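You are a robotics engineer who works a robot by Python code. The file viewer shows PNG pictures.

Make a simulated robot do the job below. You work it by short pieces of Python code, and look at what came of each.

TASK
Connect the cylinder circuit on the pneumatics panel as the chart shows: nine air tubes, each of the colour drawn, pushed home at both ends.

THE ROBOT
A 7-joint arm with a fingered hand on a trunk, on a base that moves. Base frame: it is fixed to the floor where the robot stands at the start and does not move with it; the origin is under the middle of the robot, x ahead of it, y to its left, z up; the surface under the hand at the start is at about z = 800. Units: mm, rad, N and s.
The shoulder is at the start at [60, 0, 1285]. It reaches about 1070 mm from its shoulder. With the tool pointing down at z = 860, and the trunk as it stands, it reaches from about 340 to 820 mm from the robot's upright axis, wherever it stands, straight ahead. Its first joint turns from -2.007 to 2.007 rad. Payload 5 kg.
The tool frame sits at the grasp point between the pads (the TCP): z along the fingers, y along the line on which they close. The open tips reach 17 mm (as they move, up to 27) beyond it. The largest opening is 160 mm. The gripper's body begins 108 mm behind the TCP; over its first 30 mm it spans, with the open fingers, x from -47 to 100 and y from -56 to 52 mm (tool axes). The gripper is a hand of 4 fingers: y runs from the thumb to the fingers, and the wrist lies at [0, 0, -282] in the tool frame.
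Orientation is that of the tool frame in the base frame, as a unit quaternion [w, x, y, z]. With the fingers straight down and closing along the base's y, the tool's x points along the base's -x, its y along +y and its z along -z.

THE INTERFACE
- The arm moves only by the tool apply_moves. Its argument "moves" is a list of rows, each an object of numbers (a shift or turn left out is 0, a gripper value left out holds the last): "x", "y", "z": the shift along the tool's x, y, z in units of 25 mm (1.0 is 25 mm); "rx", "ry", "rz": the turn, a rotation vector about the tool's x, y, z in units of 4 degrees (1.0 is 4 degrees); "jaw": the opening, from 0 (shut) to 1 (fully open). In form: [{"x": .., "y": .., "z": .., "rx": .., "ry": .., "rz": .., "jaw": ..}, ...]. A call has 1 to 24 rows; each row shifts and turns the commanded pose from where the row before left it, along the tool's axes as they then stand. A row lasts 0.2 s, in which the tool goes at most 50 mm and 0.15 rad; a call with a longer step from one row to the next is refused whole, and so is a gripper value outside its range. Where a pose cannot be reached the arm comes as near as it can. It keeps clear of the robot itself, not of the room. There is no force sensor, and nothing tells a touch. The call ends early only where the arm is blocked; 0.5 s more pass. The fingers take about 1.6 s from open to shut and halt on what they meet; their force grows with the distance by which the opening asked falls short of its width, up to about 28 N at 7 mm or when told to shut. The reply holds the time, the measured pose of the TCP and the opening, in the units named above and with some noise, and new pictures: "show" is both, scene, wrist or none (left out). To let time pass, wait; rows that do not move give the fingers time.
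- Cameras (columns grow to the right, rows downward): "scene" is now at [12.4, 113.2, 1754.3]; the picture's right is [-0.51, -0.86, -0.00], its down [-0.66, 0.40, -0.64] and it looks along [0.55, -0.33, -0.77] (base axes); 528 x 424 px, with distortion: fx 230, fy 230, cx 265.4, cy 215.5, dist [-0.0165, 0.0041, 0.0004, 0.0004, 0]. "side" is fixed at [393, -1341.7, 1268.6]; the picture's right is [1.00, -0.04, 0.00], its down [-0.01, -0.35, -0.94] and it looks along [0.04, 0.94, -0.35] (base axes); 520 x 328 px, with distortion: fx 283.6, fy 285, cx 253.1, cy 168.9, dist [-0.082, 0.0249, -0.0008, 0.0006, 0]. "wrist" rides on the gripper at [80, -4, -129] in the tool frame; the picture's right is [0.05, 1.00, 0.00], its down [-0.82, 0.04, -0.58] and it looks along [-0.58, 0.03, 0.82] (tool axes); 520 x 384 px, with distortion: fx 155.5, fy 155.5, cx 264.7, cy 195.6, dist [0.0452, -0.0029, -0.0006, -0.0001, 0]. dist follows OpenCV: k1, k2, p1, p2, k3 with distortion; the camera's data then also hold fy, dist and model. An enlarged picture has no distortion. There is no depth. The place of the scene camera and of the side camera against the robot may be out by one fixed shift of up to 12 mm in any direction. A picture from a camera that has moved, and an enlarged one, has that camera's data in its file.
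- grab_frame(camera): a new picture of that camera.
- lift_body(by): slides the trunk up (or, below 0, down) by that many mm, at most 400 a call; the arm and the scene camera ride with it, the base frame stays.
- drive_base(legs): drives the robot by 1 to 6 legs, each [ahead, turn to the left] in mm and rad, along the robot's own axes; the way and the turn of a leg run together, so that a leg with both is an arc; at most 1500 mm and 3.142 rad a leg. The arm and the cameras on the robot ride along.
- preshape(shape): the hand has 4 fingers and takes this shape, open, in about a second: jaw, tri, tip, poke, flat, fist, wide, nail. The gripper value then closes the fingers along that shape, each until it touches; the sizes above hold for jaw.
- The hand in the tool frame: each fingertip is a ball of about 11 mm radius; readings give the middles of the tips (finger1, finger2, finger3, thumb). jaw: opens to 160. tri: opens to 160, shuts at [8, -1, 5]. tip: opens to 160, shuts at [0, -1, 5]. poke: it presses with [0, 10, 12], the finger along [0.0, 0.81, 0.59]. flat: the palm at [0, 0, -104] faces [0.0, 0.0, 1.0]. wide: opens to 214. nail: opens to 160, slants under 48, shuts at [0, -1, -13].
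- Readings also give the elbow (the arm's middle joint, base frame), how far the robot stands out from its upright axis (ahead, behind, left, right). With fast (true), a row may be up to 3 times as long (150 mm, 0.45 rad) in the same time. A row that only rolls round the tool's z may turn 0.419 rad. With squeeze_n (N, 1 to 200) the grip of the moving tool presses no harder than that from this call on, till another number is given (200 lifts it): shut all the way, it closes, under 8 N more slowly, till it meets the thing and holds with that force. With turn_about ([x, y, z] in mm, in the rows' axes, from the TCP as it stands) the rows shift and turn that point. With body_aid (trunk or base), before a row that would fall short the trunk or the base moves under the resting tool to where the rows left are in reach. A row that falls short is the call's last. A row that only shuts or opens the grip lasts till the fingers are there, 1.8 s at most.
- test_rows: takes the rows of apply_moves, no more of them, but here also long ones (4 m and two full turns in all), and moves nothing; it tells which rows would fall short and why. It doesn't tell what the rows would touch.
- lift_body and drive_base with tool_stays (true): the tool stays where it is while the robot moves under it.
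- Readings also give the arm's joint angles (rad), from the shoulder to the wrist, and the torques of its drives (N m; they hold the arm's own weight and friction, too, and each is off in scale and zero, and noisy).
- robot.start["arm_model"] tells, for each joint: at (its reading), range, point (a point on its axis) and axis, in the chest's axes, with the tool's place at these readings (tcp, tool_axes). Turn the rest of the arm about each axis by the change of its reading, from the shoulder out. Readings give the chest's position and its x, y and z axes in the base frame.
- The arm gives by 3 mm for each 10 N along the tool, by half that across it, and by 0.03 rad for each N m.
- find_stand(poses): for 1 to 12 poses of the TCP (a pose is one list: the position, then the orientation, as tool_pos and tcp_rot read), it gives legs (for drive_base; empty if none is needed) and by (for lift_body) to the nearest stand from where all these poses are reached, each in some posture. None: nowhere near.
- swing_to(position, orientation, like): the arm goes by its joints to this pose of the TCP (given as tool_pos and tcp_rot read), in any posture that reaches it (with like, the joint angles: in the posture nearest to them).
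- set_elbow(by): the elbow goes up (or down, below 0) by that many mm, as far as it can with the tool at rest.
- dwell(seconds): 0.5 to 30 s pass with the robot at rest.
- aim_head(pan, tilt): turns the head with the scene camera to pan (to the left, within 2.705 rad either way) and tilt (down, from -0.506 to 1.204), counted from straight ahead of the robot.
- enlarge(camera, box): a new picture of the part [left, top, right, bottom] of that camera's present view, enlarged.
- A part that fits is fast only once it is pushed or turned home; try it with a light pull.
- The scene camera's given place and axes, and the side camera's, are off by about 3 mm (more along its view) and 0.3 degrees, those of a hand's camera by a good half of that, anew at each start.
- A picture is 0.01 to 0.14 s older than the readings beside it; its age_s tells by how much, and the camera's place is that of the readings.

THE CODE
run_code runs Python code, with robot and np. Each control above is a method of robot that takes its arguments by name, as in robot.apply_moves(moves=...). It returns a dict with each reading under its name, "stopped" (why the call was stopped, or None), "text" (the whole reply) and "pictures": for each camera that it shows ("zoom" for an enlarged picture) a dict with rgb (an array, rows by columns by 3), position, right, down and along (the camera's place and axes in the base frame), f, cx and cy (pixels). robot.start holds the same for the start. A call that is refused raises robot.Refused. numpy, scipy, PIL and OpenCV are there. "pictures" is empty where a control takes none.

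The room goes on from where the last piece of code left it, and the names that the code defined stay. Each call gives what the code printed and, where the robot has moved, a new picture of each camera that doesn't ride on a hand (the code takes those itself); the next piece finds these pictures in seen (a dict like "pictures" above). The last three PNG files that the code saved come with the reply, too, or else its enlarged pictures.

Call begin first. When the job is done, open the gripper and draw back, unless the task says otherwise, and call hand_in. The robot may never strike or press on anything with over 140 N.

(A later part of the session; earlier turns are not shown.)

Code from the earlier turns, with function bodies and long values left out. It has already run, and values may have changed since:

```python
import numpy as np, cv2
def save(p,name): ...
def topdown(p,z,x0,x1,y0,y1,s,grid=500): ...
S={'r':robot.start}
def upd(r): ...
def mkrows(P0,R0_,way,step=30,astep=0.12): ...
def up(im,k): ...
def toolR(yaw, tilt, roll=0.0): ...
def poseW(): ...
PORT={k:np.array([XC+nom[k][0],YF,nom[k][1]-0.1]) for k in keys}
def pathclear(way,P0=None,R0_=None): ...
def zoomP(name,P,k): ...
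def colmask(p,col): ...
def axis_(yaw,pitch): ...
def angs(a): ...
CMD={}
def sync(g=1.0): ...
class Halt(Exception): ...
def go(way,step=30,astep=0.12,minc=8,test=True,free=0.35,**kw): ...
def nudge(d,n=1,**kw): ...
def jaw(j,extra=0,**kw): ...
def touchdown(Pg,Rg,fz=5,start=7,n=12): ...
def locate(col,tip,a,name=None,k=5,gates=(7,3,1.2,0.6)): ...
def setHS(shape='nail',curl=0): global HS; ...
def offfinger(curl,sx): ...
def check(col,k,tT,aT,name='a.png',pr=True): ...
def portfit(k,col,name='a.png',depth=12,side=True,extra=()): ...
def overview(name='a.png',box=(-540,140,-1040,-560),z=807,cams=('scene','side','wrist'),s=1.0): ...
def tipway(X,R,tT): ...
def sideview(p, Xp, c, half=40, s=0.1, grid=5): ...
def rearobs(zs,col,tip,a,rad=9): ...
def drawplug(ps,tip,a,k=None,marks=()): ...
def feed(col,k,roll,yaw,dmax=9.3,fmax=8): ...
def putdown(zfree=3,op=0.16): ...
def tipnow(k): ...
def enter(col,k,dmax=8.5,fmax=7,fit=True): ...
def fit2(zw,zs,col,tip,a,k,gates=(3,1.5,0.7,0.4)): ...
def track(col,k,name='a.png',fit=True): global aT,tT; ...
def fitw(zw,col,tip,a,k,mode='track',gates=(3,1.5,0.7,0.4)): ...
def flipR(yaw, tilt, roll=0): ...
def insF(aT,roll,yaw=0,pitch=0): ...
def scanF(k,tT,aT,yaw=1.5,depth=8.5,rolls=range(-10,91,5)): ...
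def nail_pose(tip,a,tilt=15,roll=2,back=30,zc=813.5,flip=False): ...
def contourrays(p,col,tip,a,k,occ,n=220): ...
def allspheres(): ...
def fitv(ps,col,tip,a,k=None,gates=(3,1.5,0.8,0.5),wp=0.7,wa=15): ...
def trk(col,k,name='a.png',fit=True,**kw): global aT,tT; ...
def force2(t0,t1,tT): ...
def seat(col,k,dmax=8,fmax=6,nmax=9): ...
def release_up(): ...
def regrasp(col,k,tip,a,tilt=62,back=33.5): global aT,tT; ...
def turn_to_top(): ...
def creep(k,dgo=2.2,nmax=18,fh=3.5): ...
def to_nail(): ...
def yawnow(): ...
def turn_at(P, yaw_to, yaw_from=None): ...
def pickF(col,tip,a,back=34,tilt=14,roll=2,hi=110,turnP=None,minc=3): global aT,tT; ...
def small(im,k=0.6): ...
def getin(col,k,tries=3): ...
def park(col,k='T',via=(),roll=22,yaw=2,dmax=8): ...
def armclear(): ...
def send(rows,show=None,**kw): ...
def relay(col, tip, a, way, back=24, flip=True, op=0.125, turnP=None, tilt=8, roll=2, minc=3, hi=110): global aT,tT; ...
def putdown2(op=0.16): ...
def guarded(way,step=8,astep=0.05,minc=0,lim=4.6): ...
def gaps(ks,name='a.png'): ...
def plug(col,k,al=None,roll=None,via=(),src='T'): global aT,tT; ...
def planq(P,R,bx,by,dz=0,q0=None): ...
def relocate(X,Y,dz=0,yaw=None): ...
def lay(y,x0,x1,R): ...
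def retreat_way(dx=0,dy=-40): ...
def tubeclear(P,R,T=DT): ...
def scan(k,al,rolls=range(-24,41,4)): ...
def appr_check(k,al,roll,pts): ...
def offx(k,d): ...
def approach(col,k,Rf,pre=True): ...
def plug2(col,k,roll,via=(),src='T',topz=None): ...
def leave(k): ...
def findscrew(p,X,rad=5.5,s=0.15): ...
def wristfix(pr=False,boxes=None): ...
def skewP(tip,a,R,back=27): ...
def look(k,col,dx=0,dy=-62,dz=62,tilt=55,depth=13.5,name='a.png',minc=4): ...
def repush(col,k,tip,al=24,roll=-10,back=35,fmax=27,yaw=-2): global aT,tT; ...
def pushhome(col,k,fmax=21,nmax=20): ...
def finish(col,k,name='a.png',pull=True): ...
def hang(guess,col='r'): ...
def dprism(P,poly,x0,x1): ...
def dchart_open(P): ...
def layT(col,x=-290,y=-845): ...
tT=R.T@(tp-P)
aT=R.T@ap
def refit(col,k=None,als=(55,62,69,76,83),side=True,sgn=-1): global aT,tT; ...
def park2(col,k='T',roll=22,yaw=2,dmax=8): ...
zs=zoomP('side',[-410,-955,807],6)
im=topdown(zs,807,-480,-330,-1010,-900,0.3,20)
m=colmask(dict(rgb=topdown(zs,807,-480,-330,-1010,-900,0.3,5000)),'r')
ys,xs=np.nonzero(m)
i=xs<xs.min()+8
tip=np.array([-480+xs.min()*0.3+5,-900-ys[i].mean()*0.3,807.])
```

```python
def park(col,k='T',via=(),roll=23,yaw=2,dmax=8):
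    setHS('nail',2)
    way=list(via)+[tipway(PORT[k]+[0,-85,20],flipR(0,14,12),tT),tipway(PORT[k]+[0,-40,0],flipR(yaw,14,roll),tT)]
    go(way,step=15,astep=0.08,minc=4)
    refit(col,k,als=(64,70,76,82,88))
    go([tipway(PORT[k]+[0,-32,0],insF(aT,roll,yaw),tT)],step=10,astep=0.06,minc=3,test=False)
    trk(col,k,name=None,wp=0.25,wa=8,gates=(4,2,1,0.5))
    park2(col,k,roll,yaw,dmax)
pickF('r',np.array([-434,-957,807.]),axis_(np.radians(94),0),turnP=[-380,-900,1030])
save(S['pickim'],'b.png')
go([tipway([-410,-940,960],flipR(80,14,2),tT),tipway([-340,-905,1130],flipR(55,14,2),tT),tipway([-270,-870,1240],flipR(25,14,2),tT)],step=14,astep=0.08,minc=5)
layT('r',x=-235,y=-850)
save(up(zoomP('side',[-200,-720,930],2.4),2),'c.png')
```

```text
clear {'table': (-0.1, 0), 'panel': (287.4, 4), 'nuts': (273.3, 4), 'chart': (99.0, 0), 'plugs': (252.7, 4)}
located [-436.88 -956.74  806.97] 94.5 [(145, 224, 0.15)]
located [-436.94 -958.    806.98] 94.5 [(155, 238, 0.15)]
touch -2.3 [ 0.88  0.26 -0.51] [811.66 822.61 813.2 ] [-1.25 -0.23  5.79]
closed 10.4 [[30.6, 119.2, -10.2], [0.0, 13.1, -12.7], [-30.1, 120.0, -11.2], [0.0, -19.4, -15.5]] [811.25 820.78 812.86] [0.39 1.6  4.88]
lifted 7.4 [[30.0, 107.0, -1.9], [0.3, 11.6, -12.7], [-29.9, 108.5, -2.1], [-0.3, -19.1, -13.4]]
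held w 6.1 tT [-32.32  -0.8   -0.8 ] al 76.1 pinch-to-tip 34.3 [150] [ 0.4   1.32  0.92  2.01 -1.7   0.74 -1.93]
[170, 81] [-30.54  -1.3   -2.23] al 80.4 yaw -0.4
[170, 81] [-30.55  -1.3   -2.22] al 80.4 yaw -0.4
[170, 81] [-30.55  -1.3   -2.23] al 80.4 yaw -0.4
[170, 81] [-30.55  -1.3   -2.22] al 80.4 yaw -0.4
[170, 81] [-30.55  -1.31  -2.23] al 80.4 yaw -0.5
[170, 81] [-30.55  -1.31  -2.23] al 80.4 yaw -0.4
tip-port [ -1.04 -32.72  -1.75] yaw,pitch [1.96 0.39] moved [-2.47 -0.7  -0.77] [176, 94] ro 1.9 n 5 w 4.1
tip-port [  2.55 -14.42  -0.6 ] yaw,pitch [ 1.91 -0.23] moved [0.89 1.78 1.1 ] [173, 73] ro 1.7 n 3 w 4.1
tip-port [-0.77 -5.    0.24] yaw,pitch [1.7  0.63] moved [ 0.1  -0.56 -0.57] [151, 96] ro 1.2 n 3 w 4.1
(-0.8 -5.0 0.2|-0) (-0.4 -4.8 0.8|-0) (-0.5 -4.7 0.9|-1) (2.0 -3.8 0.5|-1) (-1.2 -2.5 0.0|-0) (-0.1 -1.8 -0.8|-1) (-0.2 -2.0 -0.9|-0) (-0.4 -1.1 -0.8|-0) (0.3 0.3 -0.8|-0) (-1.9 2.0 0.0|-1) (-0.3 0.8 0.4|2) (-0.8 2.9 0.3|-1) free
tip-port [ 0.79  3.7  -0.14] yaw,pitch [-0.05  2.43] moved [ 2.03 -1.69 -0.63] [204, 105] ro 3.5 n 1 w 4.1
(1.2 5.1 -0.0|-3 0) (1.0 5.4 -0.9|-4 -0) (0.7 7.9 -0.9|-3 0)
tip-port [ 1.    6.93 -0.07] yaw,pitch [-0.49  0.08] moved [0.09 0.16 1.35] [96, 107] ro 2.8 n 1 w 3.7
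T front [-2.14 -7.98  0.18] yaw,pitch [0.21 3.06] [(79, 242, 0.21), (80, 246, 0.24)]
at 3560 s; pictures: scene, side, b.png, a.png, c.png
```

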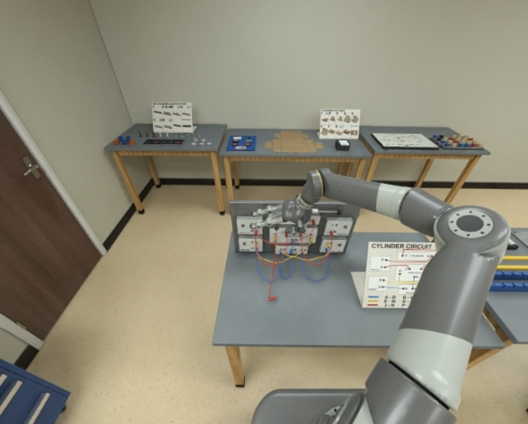

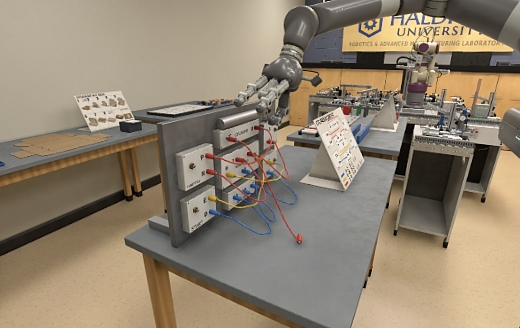

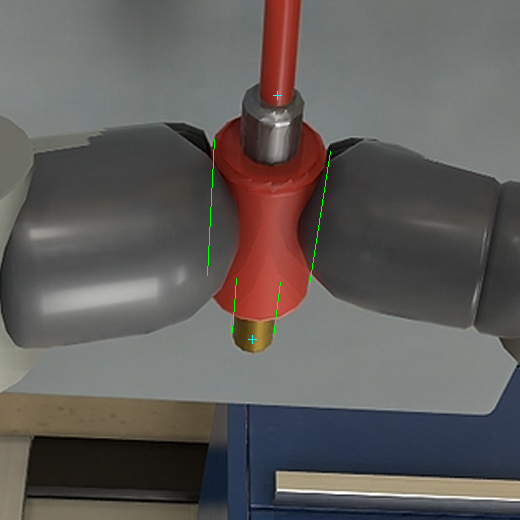

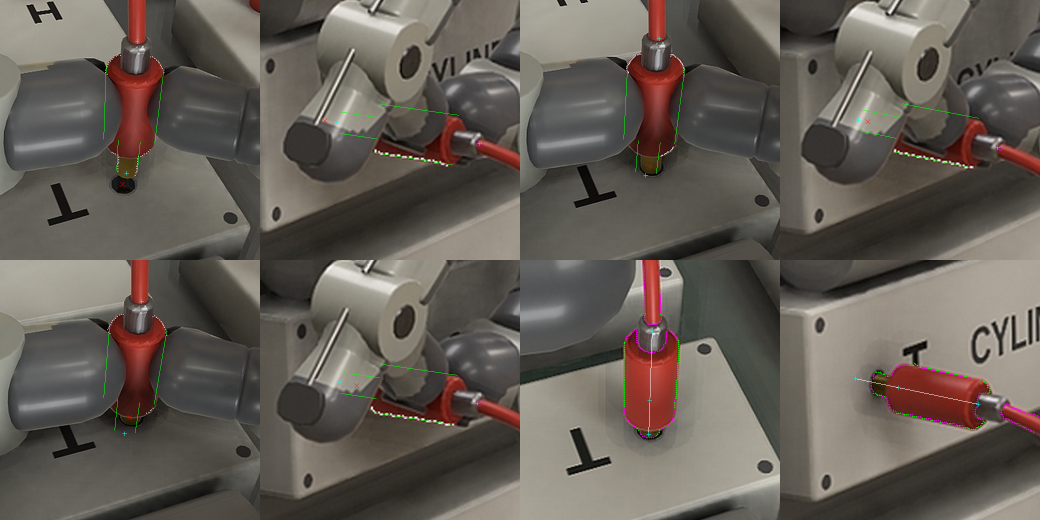

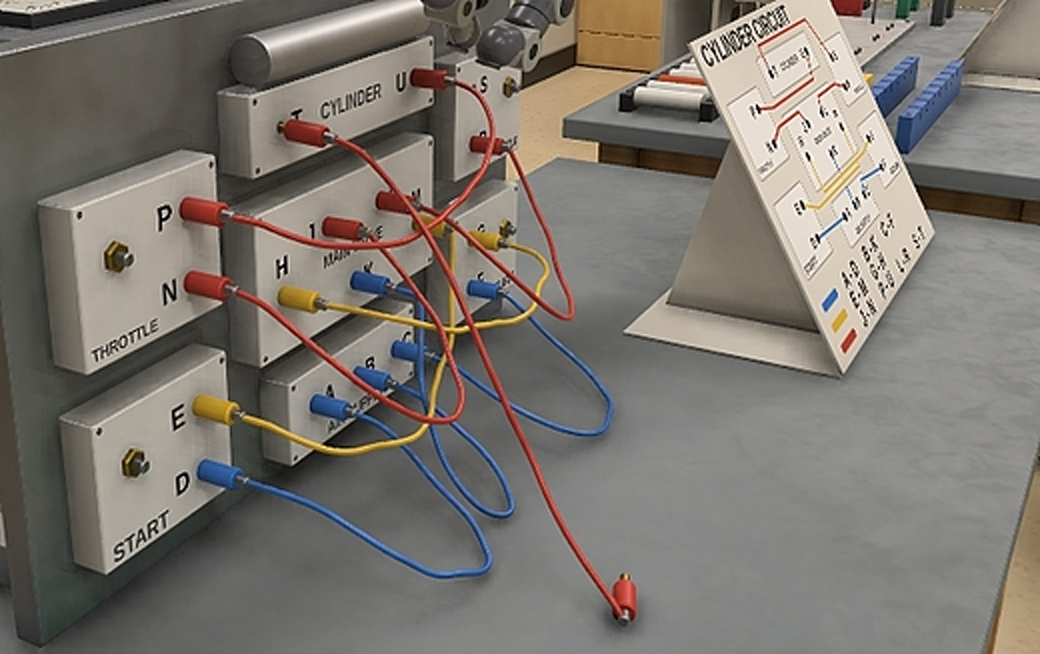

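```python
appr_check('S',23,10,[[-23,-55,50],[-19,-50,6],[-13,-40,0],[0,-14,0]])
S['topz']=1100
plug('r','S',al=25,roll=10,via=[np.array([-262,-650,1120.]),np.array([-70,-650,1120.])])
guarded([(CMD['P']+[-30,-15,60],CMD['R']),([-130,-770,1180],toolR(0,30))],step=14,minc=4); overview('b.png',cams=('side','wrist'))
```

```text
[-23, -55, 50] [(36.0, 55.9), (24.6, 55.9), (15.1, 55.9)]
[-19, -50, 6] [(31.1, 53.7), (19.0, 53.7), (2.0, 53.7)]
[-13, -40, 0] [(27.3, 42.5), (18.0, 42.5), (4.5, 42.5)]
[0, -14, 0] [(30.4, 25.8), (22.9, 25.8), (14.6, 25.8)]
T front [ 0.22 -7.54 -0.81] yaw,pitch [0.06 3.72] [(161, 267, 0.2), (88, 248, 0.19)]
grip error [-0.3  -0.95  0.33]
11.1 [[29.9, 105.0, 0.7], [-0.4, 12.9, 5.7], [-29.7, 102.3, 1.0], [-0.3, -18.3, 2.8]] [-0.43  1.25 -0.27]
pull [ 3.6  1.1 -0.4  1.8]
tip-port [  0.07 -22.45   0.54] yaw,pitch [1.2  2.56] moved [-0.68  0.37  1.24] [168, 106] ro None n 5 w 11.1
al 26.1 pinch-to-tip 32.4
carry lag 3.2
tip-port [ -0.93 -15.66   1.59] yaw,pitch [-1.54  1.88] moved [-1.21 -0.39  0.38] [167, 88] ro None n 7 w 10.7
tip-port [ 0.21 -3.71  0.14] yaw,pitch [-2.31  1.09] moved [-0.36  0.47  0.21] [146, 92] ro None n 7 w 10.7
(0.2 -3.7 0.1|1) (0.2 -3.7 0.1|-2) (-1.1 -1.9 0.0|-1) (0.4 -0.9 0.4|-0) (0.6 -0.4 0.1|-1) (0.3 1.1 0.1|-2) (1.5 1.7 -0.6|1) (-1.0 2.4 -0.8|1) free
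tip-port [-0.41  1.26 -0.58] yaw,pitch [-1.67  2.36] moved [1.58 0.24 0.34] [124, 51] ro None n 5 w 10.7
(-0.4 1.3 -0.6|1) (-1.4 1.0 0.0|0) (1.2 2.2 -0.4|2) (0.1 2.3 1.4|-0) free
tip-port [0.25 3.49 0.07] yaw,pitch [-1.32  1.99] moved [-0.21 -0.43 -1.45] [167, 52] ro None n 5 w 10.7
(-0.5 6.0 -1.9|-4 0) (0.4 8.3 -1.9|-3 0) (-0.2 8.4 -1.5|-3 0) (-0.2 8.9 -1.3|-6 0) (-0.4 10.5 -2.0|-10 2) (-0.4 10.9 -2.1|-13 1) (-0.2 11.9 -1.2|-16 1) (-0.1 12.2 -1.2|-17 -0) (0.5 12.1 -0.6|-21 -1) (0.6 12.4 -0.5|-21 -2) (1.0 13.5 -1.3|-25 -2) (0.6 18.0 -0.7|-23 0)
pull [-3.8, -1.5, -1.5, 2.7, 4.0]
{'table': (227.5, 0), 'panel': (8.9, 0), 'nuts': (23.5, 8), 'chart': (29.1, 35), 'plugs': (20.0, 3)}
retreat lag 2.1
S front [ 0.32 -0.06 -0.22] yaw,pitch [-1.17 -1.08] [(122, 277, 0.19), (42, 269, 0.2)]
at 3675 s; pictures: scene, side, a.png, b.png
```

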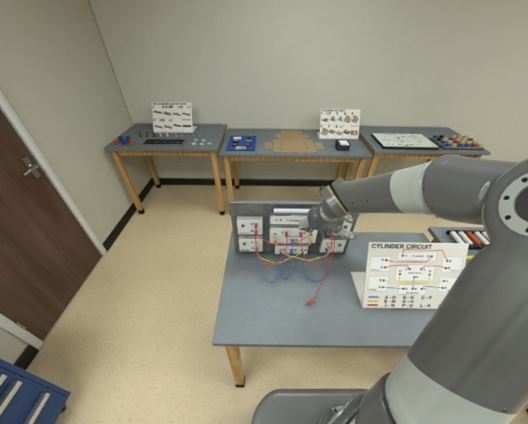

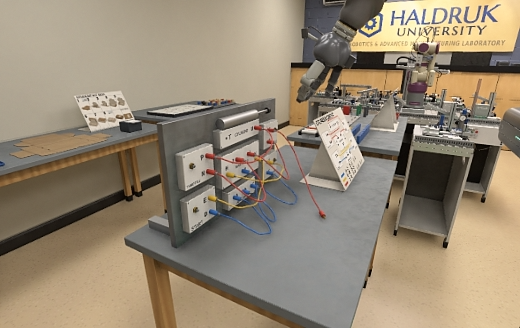

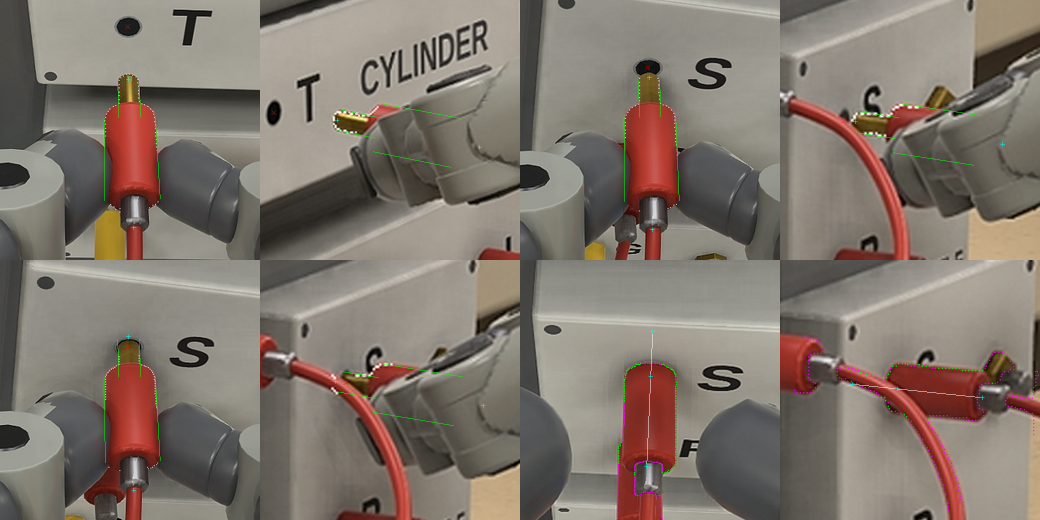

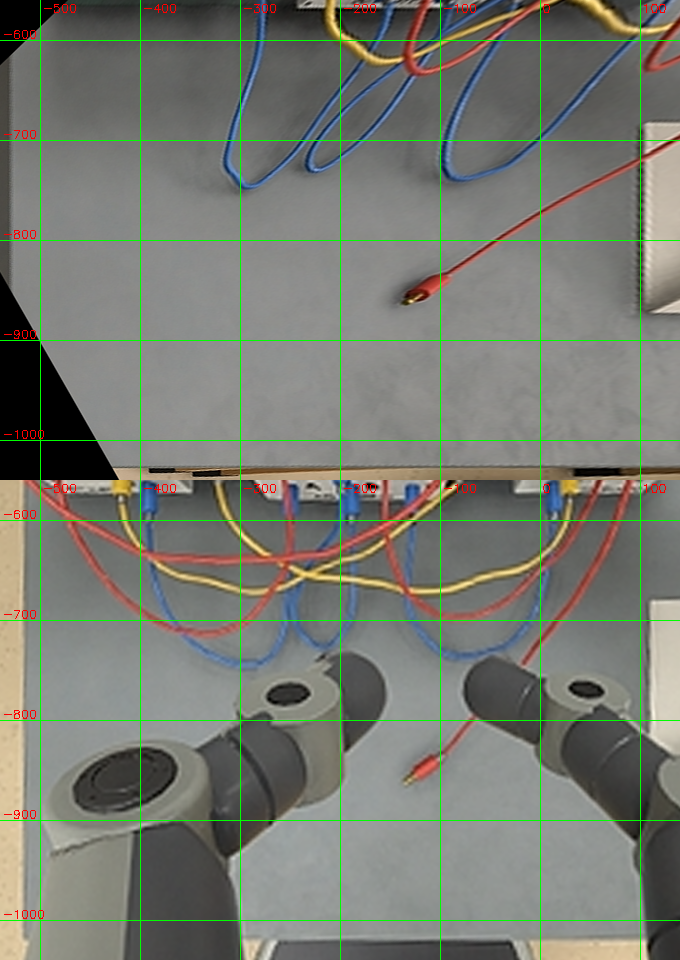

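```python
turn_at([-170,-890,1080],128); to_nail(); jaw(0.16)
tip=np.array([-136,-864,807.]); a=axis_(np.radians(128),0); Rg=toolR(128,5,5); Pg=skewP(tip,a,Rg,26)
go([(Pg+[-20,-30,120],Rg),(Pg+[-3,-4,42],Rg)],step=15,minc=6)
tip,a=locate('r',tip,a,gates=(9,4,1.5,0.6),name='b.png')
save(up(zoomP('side',[-130,-800,870],3.5),2),'a.png')
```

```text
located [-134.86 -861.19  806.98] 125.2 [(226, 266, 0.12)]
at 3688 s; pictures: scene, side, b.png, a.png
```

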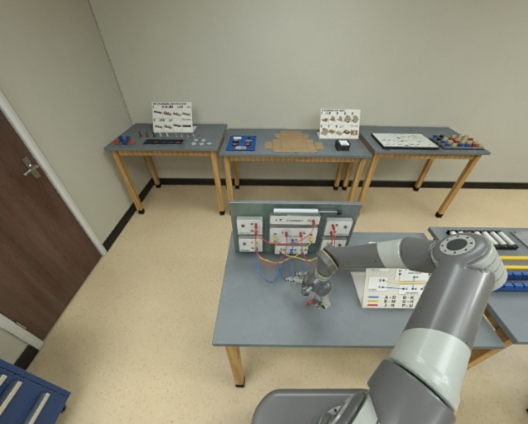

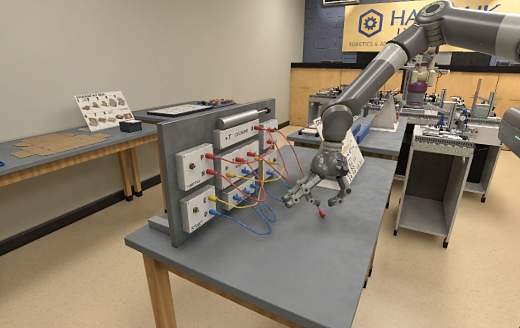

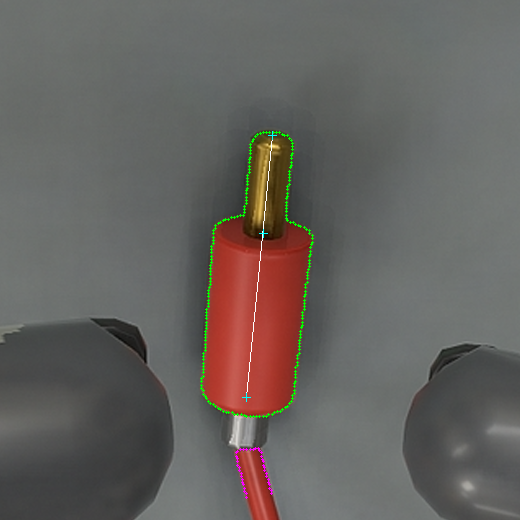

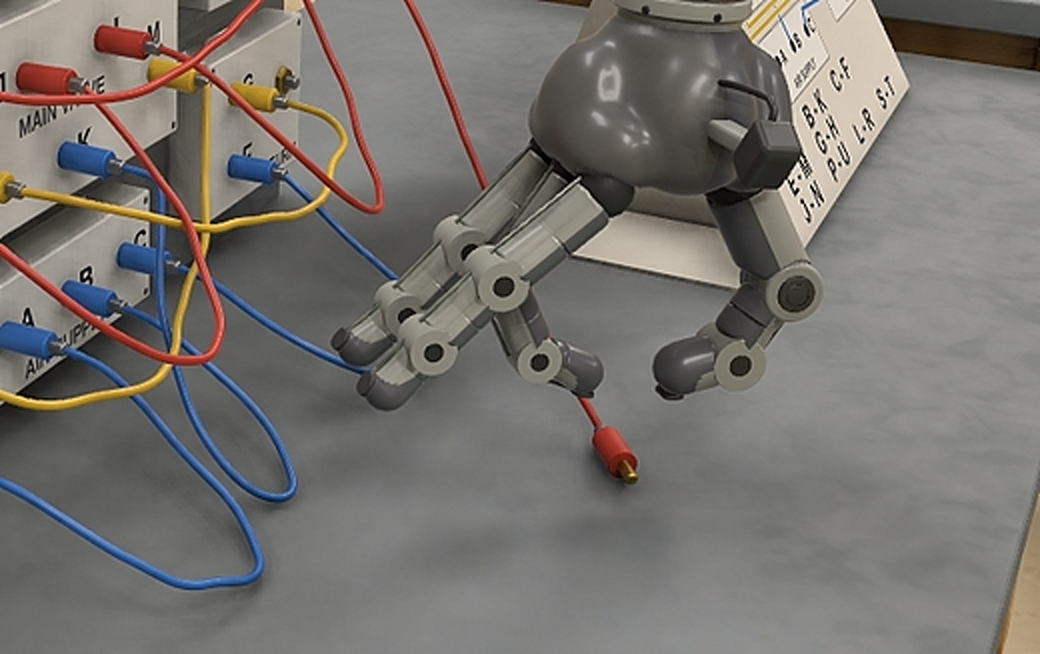

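```python
Rg=toolR(124,5,4); Pg=skewP(tip,a,Rg,26)
go([(Pg+[0,0,20],Rg)],minc=1,test=False); t0=touchdown(Pg,Rg,fz=4,start=5)
r=jaw(0,2,squeeze_n=5); print(r['width']); P,R=poseW(); tT=R.T@(tip-P); aT=R.T@a
nudge([2,4,22],3); print(S['r']['width']); setHS('nail',1)
a1=zoomP('wrist',poseW()[0],4)['rgb']
if S['r']['width']>4:
    print(guarded([tipway([-140,-832,832],toolR(84,5,7),tT)],step=8,astep=0.07,minc=3))
    tip,a=putdown2(); print(tip,np.degrees(angs(a))); print(guarded([(CMD['P']+[0,-50,30],CMD['R']),(CMD['P']+[0,-70,80],CMD['R'])],step=12))
zw=zoomP('wrist',[-120,-830,807],2); zs=zoomP('side',[-120,-830,807],5)
save(np.vstack([np.hstack([a1,cv2.resize(zs['rgb'],(520,384))]),np.hstack([topdown(zw,807,-220,-12,-900,-740,0.4,20),topdown(zs,807,-220,-12,-900,-740,0.4,20)])]),'a.png')
```

```text
touch -1.0 [-0.   -0.89 -0.57] [812.64 815.83 811.68] [ 1.26 -0.6   4.39]
8.1
8.1
2.2
[-141.84 -830.19  807.  ] [85.59  0.  ]
2.3
Traceback (most recent call last):
  File "code175", line 10, in <module>
    save(np.vstack([np.hstack([a1,cv2.resize(zs['rgb'],(520,384))]),np.hstack([topdown(zw,807,-220,-12,-900,-740,0.4,20),topdown(zs,807,-220,-12,-900,-740,0.4,20)])]),'a.png')
                    ~~~~~~~~~^^^^^^^^^^^^^^^^^^^^^^^^^^^^^^^^^^^^^^
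ValueError: all the input array dimensions except for the concatenation axis must match exactly, but along dimension 0, the array at index 0 has size 385 and the array at index 1 has size 384
at 3716 s; pictures: scene, side, 7175_zoom.png, 7207_zoom.png, 7209_zoom.png
```

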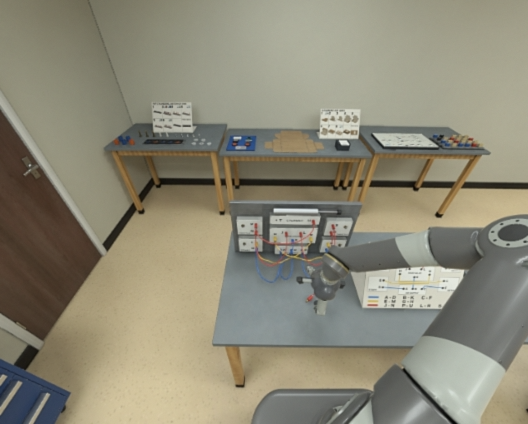

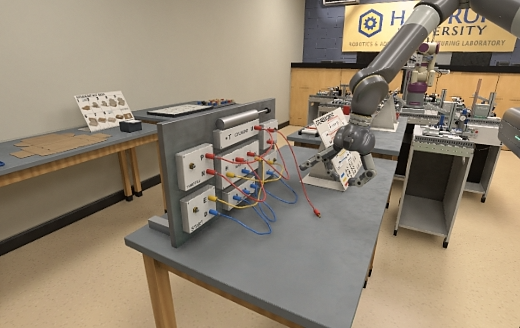

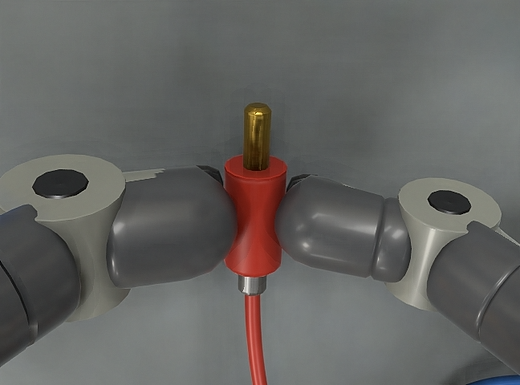

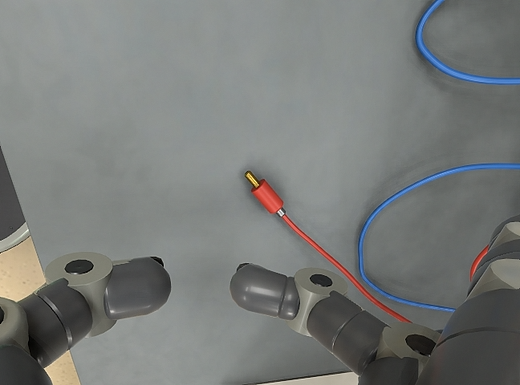

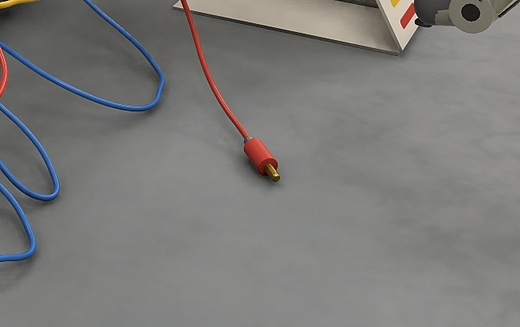

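```python
tip,a=locate('r',np.array([-135,-848,807.]),axis_(np.radians(115),0),gates=(12,6,2,0.7),name='b.png')
tipL,aL=tip,a
print([ (j['range']) for j in robot.start['arm_model']['joints']] if 'joints' in robot.start['arm_model'] else robot.start['arm_model'].keys())
setHS('nail',0); relocate(190,-1330,yaw=180)
Pg,Rg=nail_pose(tipL,aL,14,2,34,812.5,flip=True); ty=np.degrees(angs(aL)[0])+180
turn_at([-150,-900,1060],262)
for d in (0,6,12,18):
    R_=toolR(ty-d,-14,2)
    print(d,robot.test_rows(moves=mkrows(CMD['P'],CMD['R'],[(Pg+[0,-20,110],R_),(Pg+[0,0,-4],R_)],150,0.4))['text'].split('\n')[0])
print(np.array(S['r']['joint angles']))
```

```text
located [-132.07 -845.27  807.  ] 131.7 [(220, 242, 0.15)]
dict_keys(['at', 'range', 'point', 'axis', 'slides', 'tcp', 'tool_axes'])
(array([  188.54, -1335.34]), np.float64(-0.002124583494155896))
{'time': 3729.9, 'tool_pos': [778.6, -223.1, 1259.7], 'tcp_rot': [-0.001, 0.958, -0.286, 0.001], 'width': 22.4, 'joint angles': [1.119, 0.771, 1.562, 1.745, -1.314, 1.731, -1.522], 'robot x, y, heading': [1228.5, -556.3, 2.574], 'chest position': [1229.6, -555.9, 1287.8], 'elbow': [1170.4, -248.8, 1566.4]}
0 every row is in reach
6 every row is in reach
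12 every row is in reach
18 every row is in reach
[ 0.2   1.02  1.31  1.93 -1.51  1.38 -1.83]
at 3735 s; pictures: scene, side, b.png
```

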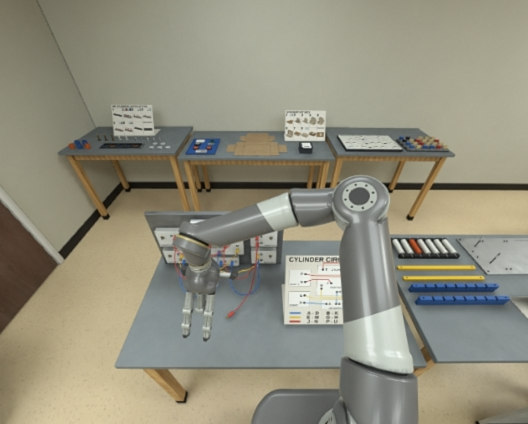

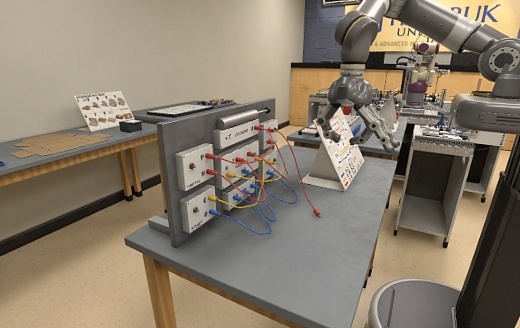

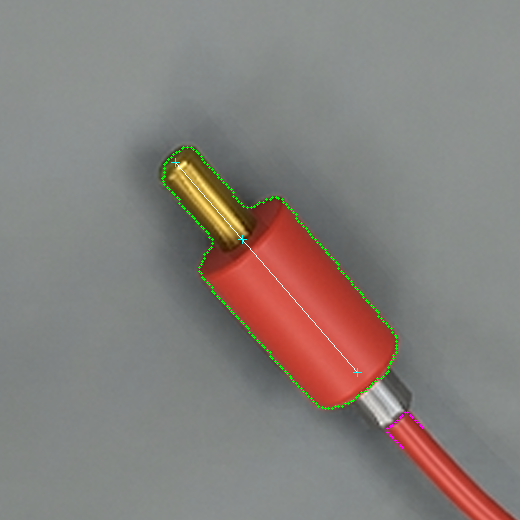

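```python
go([([-130,-880,1020],toolR(290,-5))],step=30)
pickF('r',tipL,aL,turnP=False,hi=100,tilt=12)
save(S['pickim'],'b.png'); print(armclear())
via=[tipway([-150,-835,930],flipR(100,14,2),tT),tipway([-200,-790,1040],flipR(60,14,2),tT),tipway([-245,-720,1085],flipR(20,14,6),tT)]
way=via+[tipway(PORT['T']+[0,-85,20],flipR(0,14,12),tT),tipway(PORT['T']+[0,10,0],flipR(2,10,23),tT)]
print(robot.test_rows(moves=mkrows(CMD['P'],CMD['R'],way,150,0.4)[:24])['text'])
for P_,R_ in way: print(np.linalg.norm(P_+R_@(tT-aT*48)-(PORT['S']+[0,-34,0])).round(),end=' ')
```

```text
clear {'table': (-0.0, 0), 'panel': (125.8, 52), 'nuts': (142.9, 47), 'chart': (99.0, 0), 'plugs': (97.4, 52)}
located [-132.37 -848.06  806.99] 131.2 [(113, 224, 0.19)]
located [-131.96 -846.5   806.99] 131.5 [(134, 233, 0.26)]
touch -1.0 [-1.89  1.31  0.48] [811.85 825.27 813.05] [0.38 0.55 4.79]
closed 8.4 [[29.8, 118.8, -10.6], [1.0, 13.6, -12.4], [-30.1, 113.1, -6.1], [0.2, -19.0, -14.5]] [812.96 817.34 813.85] [ 2.35 -1.76  4.68]
lifted 8.3 [[29.8, 102.8, 0.7], [1.0, 13.6, -12.4], [-29.8, 100.2, 2.6], [0.2, -19.0, -14.5]]
held w 5.1 tT [-32.24  -1.63  -1.33] al 77.4 pinch-to-tip 33.9 [123] [ 0.25  1.44  1.04  1.66 -1.54  1.12 -2.95]
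107
every row is in reach
fingertips at the last pose, as now bent (base frame): [[345.0, -648.0, 1085.0], [365.0, -562.0, 1072.0], [297.0, -615.0, 1094.0], [380.0, -537.0, 1062.0]]
251.0 246.0 270.0 284.0 261.0
at 3750 s; pictures: scene, side, b.png
```

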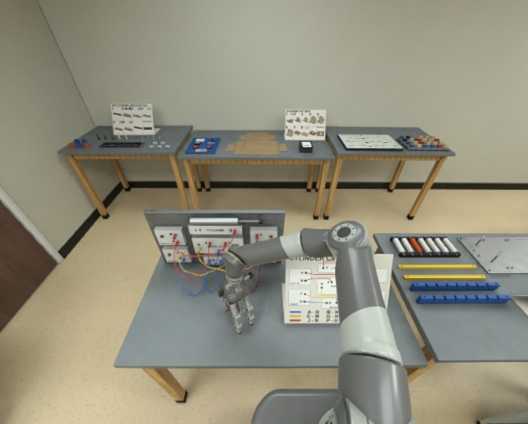

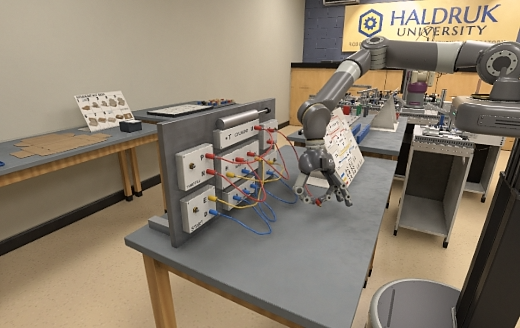

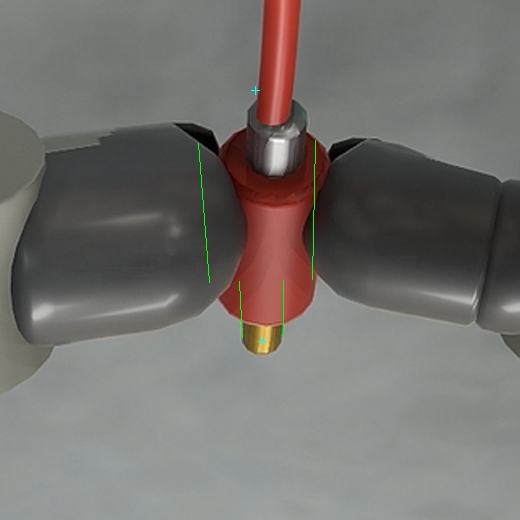

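```python
park('r',via=via)
save(up(zoomP('side',[-170,-650,1000],3.0),2),'c.png')
```

```text
[159, 38] [-31.74  -0.63   0.53] al 74.3 yaw 0.1
[159, 38] [-31.74  -0.63   0.53] al 74.3 yaw 0.1
[158, 38] [-31.73  -0.62   0.53] al 74.3 yaw 0.1
[158, 38] [-31.74  -0.62   0.54] al 74.2 yaw 0.1
[159, 37] [-31.76  -0.63   0.53] al 74.3 yaw 0.1
[158, 38] [-31.74  -0.63   0.52] al 74.3 yaw 0.1
tip-port [ -0.8  -34.6   -1.01] yaw,pitch [ 2.46 -0.13] moved [-1.01 -3.19 -0.94] [164, 40] ro 3.0 n 5 w 5.0
tip-port [  0.79 -13.55  -0.35] yaw,pitch [ 1.84 -0.32] moved [-0.1   2.18 -0.31] [170, 72] ro 2.4 n 3 w 5.0
tip-port [ 0.07 -3.8   0.58] yaw,pitch [ 2.31 -1.03] moved [ 0.53 -0.23  0.92] [112, 56] ro 1.5 n 1 w 5.0
(0.1 -3.8 0.6|-0) (1.0 -1.5 1.9|2) (1.5 -1.9 -1.2|1) (1.2 -2.1 -0.1|1) (1.4 -2.0 -0.0|-1) (-1.0 -0.9 -0.3|-0) (-1.9 0.5 -0.4|1) (-1.9 0.5 -0.3|-0) (-0.4 0.4 0.4|-0) (2.0 2.3 0.9|-1) free
tip-port [-0.41  0.31  1.25] yaw,pitch [2.89 0.78] moved [-0.07 -0.86  0.31] [93, 71] ro 2.2 n 1 w 5.0
tip-port [ 0.7  -3.46  0.59] yaw,pitch [2.31 0.01] moved [ 2.1 -0.7 -1.1] [112, 60] ro 1.5 n 1 w 5.0
(0.7 -3.5 0.6|-1) (0.7 -3.5 0.6|1) (0.9 -2.1 0.9|-1) (1.3 -1.6 -0.0|-0) (-0.2 -0.9 -0.0|1) (-0.9 -0.1 -0.2|1) (0.3 0.5 0.3|1) (0.1 1.8 1.1|2) (0.9 1.6 -0.4|0) (0.9 1.6 -0.4|0) (-0.5 2.9 -1.1|-2) free
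tip-port [ 0.43  3.03 -0.29] yaw,pitch [-0.31  0.62] moved [0.05 0.87 2.91] [90, 45] ro 2.4 n 1 w 5.6
(0.9 3.9 -0.2|-2 -1) (0.1 5.0 0.4|-5 1) (0.9 7.4 -0.5|-3 1) (0.7 7.5 -0.5|-5 1) (-1.2 7.1 -0.2|-6 -0) (-0.5 8.3 0.7|-7 1)
tip-port [ 0.67  8.58 -0.04] yaw,pitch [-1.95  0.24] moved [ 0.76 -0.9  -2.97] [166, 63] ro 3.1 n 1 w 5.2
T front [-0.64 -4.81  0.25] yaw,pitch [-0.38  2.12] [(64, 249, 0.19), (82, 237, 0.19)]
at 3781 s; pictures: scene, side, a.png, c.png
```

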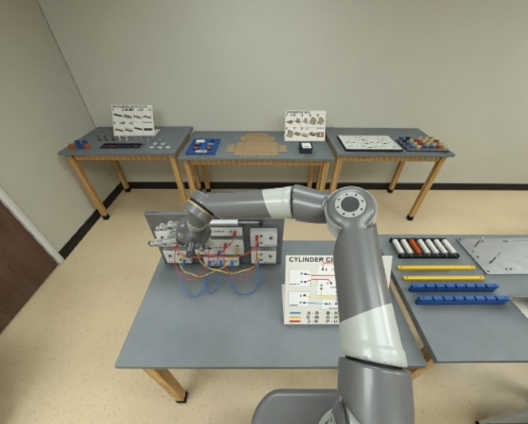

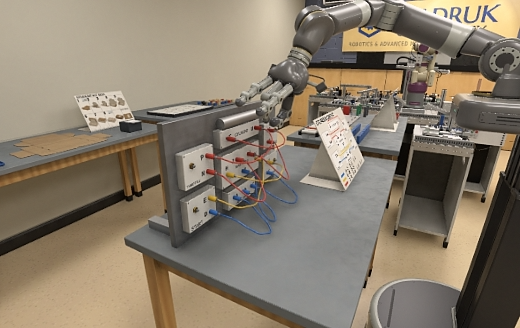

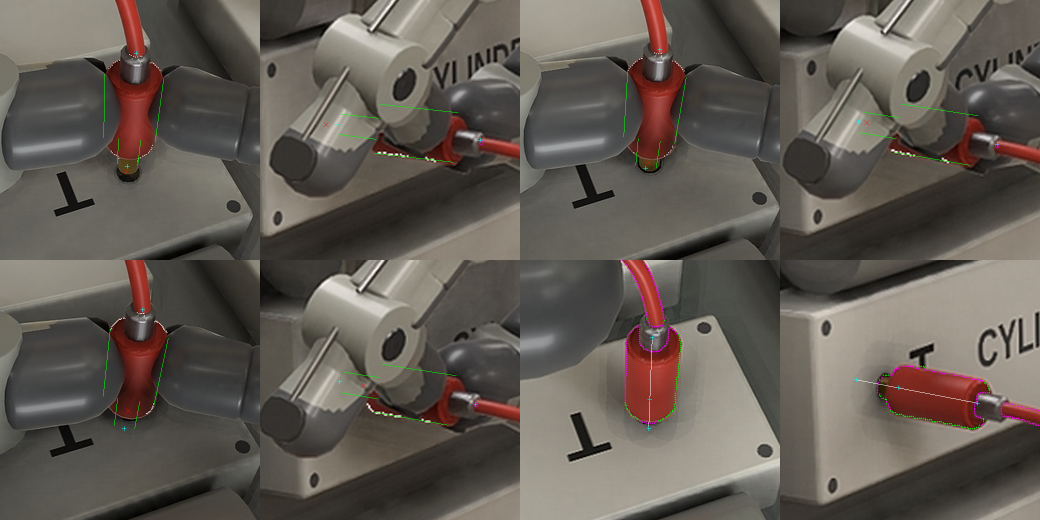

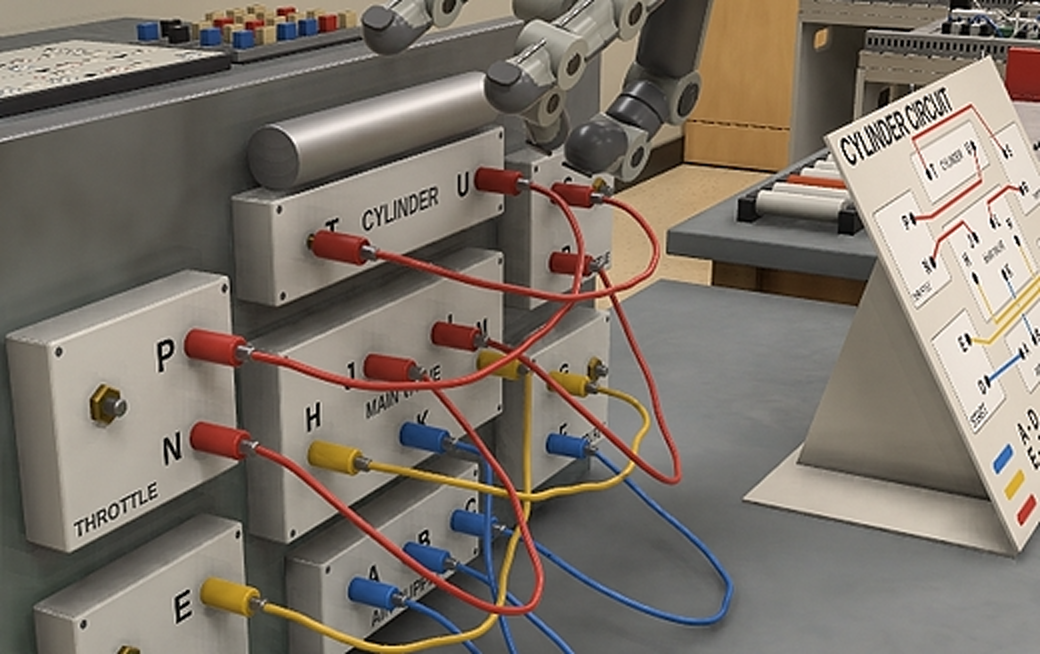

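```python
setHS('nail',0)
go([([-240,-760,1200],flipR(0,10))],step=25,minc=5)
relocate(-160,-1410,yaw=180)
turn_to_top()
tip,a=look('T','r',dx=0,dy=-70,dz=60,depth=9,tilt=60)
```

```text
(array([ -160.6 , -1417.86]), np.float64(0.03987541650584436))
{'time': 3795.8, 'tool_pos': [641.1, -590.0, 1260.5], 'tcp_rot': [-0.001, 0.967, -0.255, 0.0], 'width': 27.4, 'joint angles': [1.1, 0.737, 1.532, 1.744, -1.265, 1.703, -1.532], 'robot x, y, heading': [1111.1, -895.3, 2.616], 'chest position': [1112.7, -893.5, 1286.5], 'elbow': [1036.4, -605.7, 1573.1]}
T front [-0.06 -5.31 -0.78] yaw,pitch [-1.06 -0.1 ] [(145, 253, 0.24), (80, 236, 0.22)]
at 3816 s; pictures: scene, side, a.png
```

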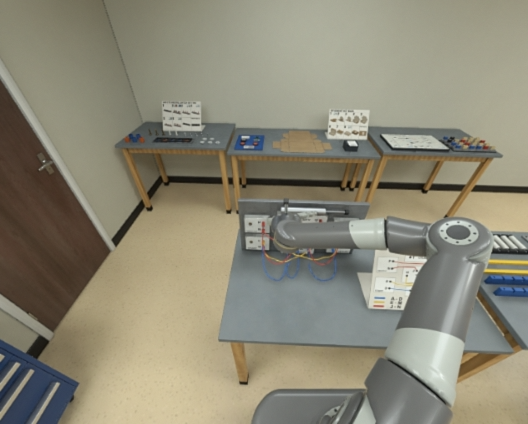

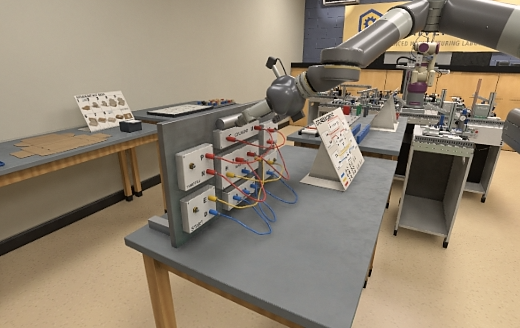

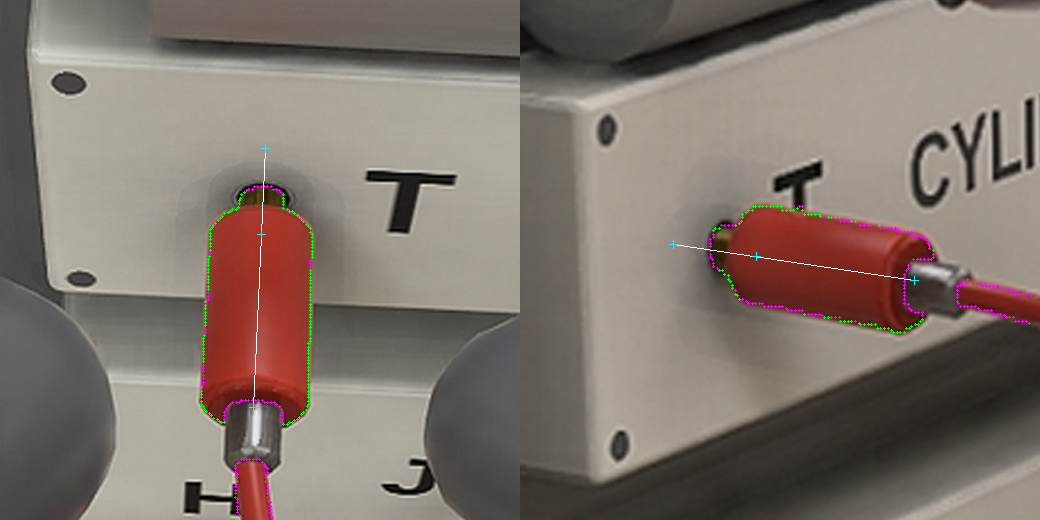

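```python
try: upd(robot.set_elbow(by=120)); sync()
except robot.Refused as ex: print(ex)
print(np.array(S['r']['joint angles']),armclear())
repush('r','T',tip,al=24,roll=33,back=34.5,fmax=23)
finish('r','T')
```

```text
[ 0.78  1.2   1.28  2.05 -2.87  1.25  3.  ] 279
grip error [ 2.74 -0.89 -2.86]
time: 3831.4
tool_pos: [373.4, -556.9, 1066.2]
tcp_rot: [-0.424, 0.094, 0.815, 0.384]
width: 27.8
shape: tip
fingertips: [[30.6, 124.6, -15.2], [0.1, 24.0, 5.3], [-29.6, 124.9, -15.3], [-1.2, -26.0, 3.8]]
joint angles: [0.183, 1.011, 0.62, 1.829, -2.873, 1.382, 3.009]
joint torques: [-0.38, -28.01, 
Traceback (most recent call last):
  File "code146", line 14, in repush
    nudge(e*0.6)
    ~~~~~^^^^^^^
  File "code31", line 37, in nudge
    return send([dict(x=float(v[0]),y=float(v[1]),z=float(v[2]))]*n,**kw)
  File "code81", line 7, in send
    r=_send(rows,show,**kw); c=armclear()
  File "code31", line 20, in send
    print(r['text'][:300]); sync(); raise Halt()
                                    ^^^^^^^^^^^^
Halt
at 3831 s; pictures: scene, side, 7391_zoom.png, 7410_zoom.png, 7411_zoom.png
```

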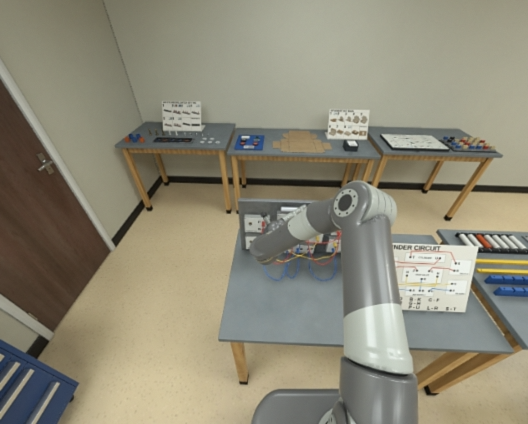

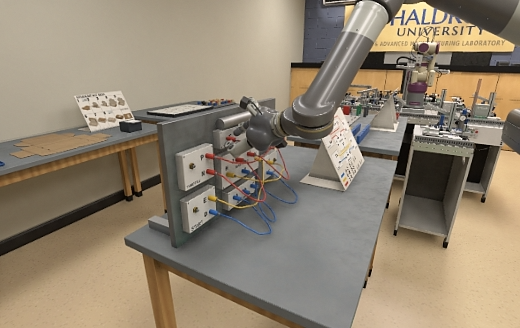

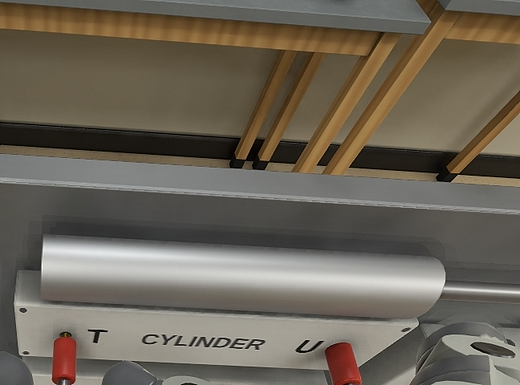

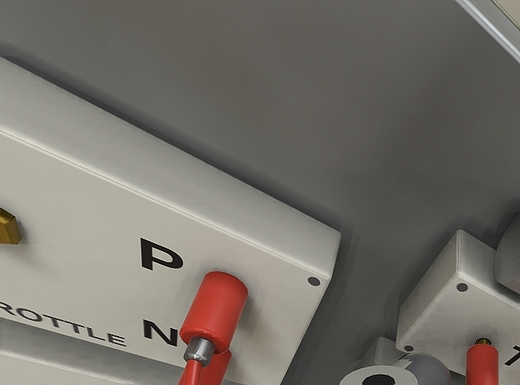

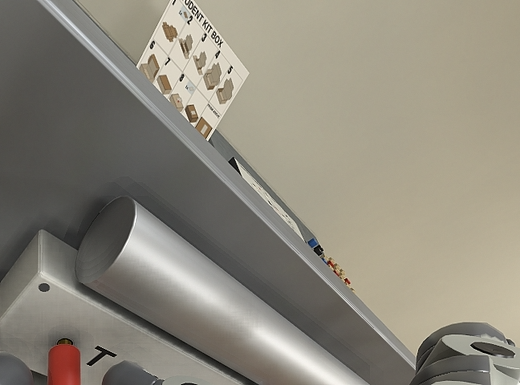

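```python
print(S['r']['text'][300:]); print(robot.start['arm_model']['range'])
sync(); setHS('tip',0); R=CMD['R']; u=-R[:,2].copy(); u[1]=0; u/=np.linalg.norm(u)
way=[(CMD['P']+u*14+[0,-10,0],R),(CMD['P']+u*32+[0,-30,10],R),(CMD['P']+[0,-80,70],toolR(0,50,15)),([-250,-790,1200],toolR(0,25))]
print(robot.test_rows(moves=mkrows(CMD['P'],CMD['R'],way,150,0.4))['text'],pathclear(way,CMD['P'],CMD['R']))
```

```text
6.25, -8.12, -1.51, 0.5, -0.06]
elbow: [783.9, -659.2, 1465.1]
out of reach, approached as far as the arm can: row 1 (row 1: joint 5, 7 at its end (1 is at the shoulder); short by 5.0 mm and 0.017 rad)
joints allow a turn about the tool's z of: [0.0, -6.283]
trunk travel left (down, up): [-896.0, 94.0]
robot x, y, heading: [1111.1, -895.3, 2.614]
stands out: [836.0, 302.0, 345.0, 345.0]
chest position: [1112.2, -895.0, 1286.7]
chest axes: [[-0.8662, 0.4997, -0.0001], [-0.4997, -0.8662, -0.0001], [-0.0001, 0.0, 1.0]]
head pan, tilt: [0.0, 0.7]
[[-1.95477, 1.95477], [-0.31416, 2.70526], [-2.56563, 2.56563], [0.03491, 2.56563], [-2.86234, 2.86234], [-2.86234, 2.86234], [-3.00197, 3.00197]]
every row is in reach
fingertips at the last pose, as now bent (base frame): [[581.0, -519.0, 1227.0], [542.0, -614.0, 1195.0], [627.0, -548.0, 1202.0], [516.0, -656.0, 1197.0]] {'table': (239.1, 3), 'panel': (13.0, 6), 'nuts': (83.3, 3), 'chart': (99.0, 0), 'plugs': (29.8, 3)}
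at 3831 s; pictures: scene, side
```

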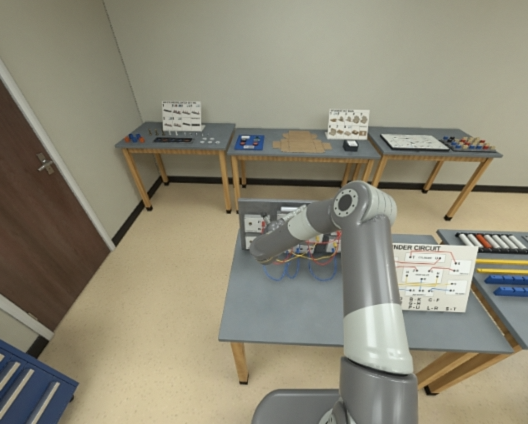

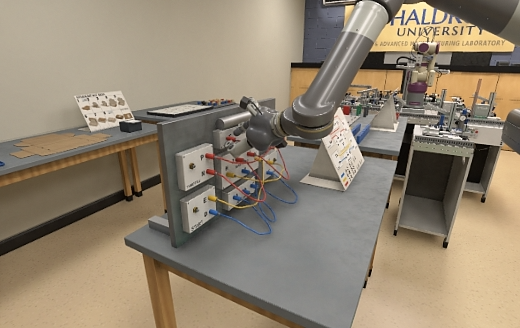

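```python
print(guarded(way[:3],step=8,minc=3)); go([([-230,-800,1200],toolR(20,5))],minc=10); print(np.array(S['r']['joint angles']))
for i in range(2):
    try: upd(robot.set_elbow(by=200)); sync(); print(np.array(S['r']['joint angles']))
    except robot.Refused as ex: print(ex)
go([([-250,-790,1160],toolR(0,15))],minc=10); print(np.array(S['r']['joint angles']))
go([([-268,-730,1140],toolR(0,60))],minc=10,astep=0.07); print(np.array(S['r']['joint angles']))
```

```text
2.8
[ 0.83  0.79  1.34  1.7  -1.26  1.47  1.53]
[ 0.37  0.42  0.56  1.7  -0.57  1.18  1.21]
[ 0.1   0.38  0.22  1.7  -0.39  1.16  1.08]
[-0.02  0.34  0.13  1.89 -0.35  0.76  1.66]
[-1.11  0.72 -1.02  2.29  0.   -0.67  2.53]
at 3853 s; pictures: scene, side
```

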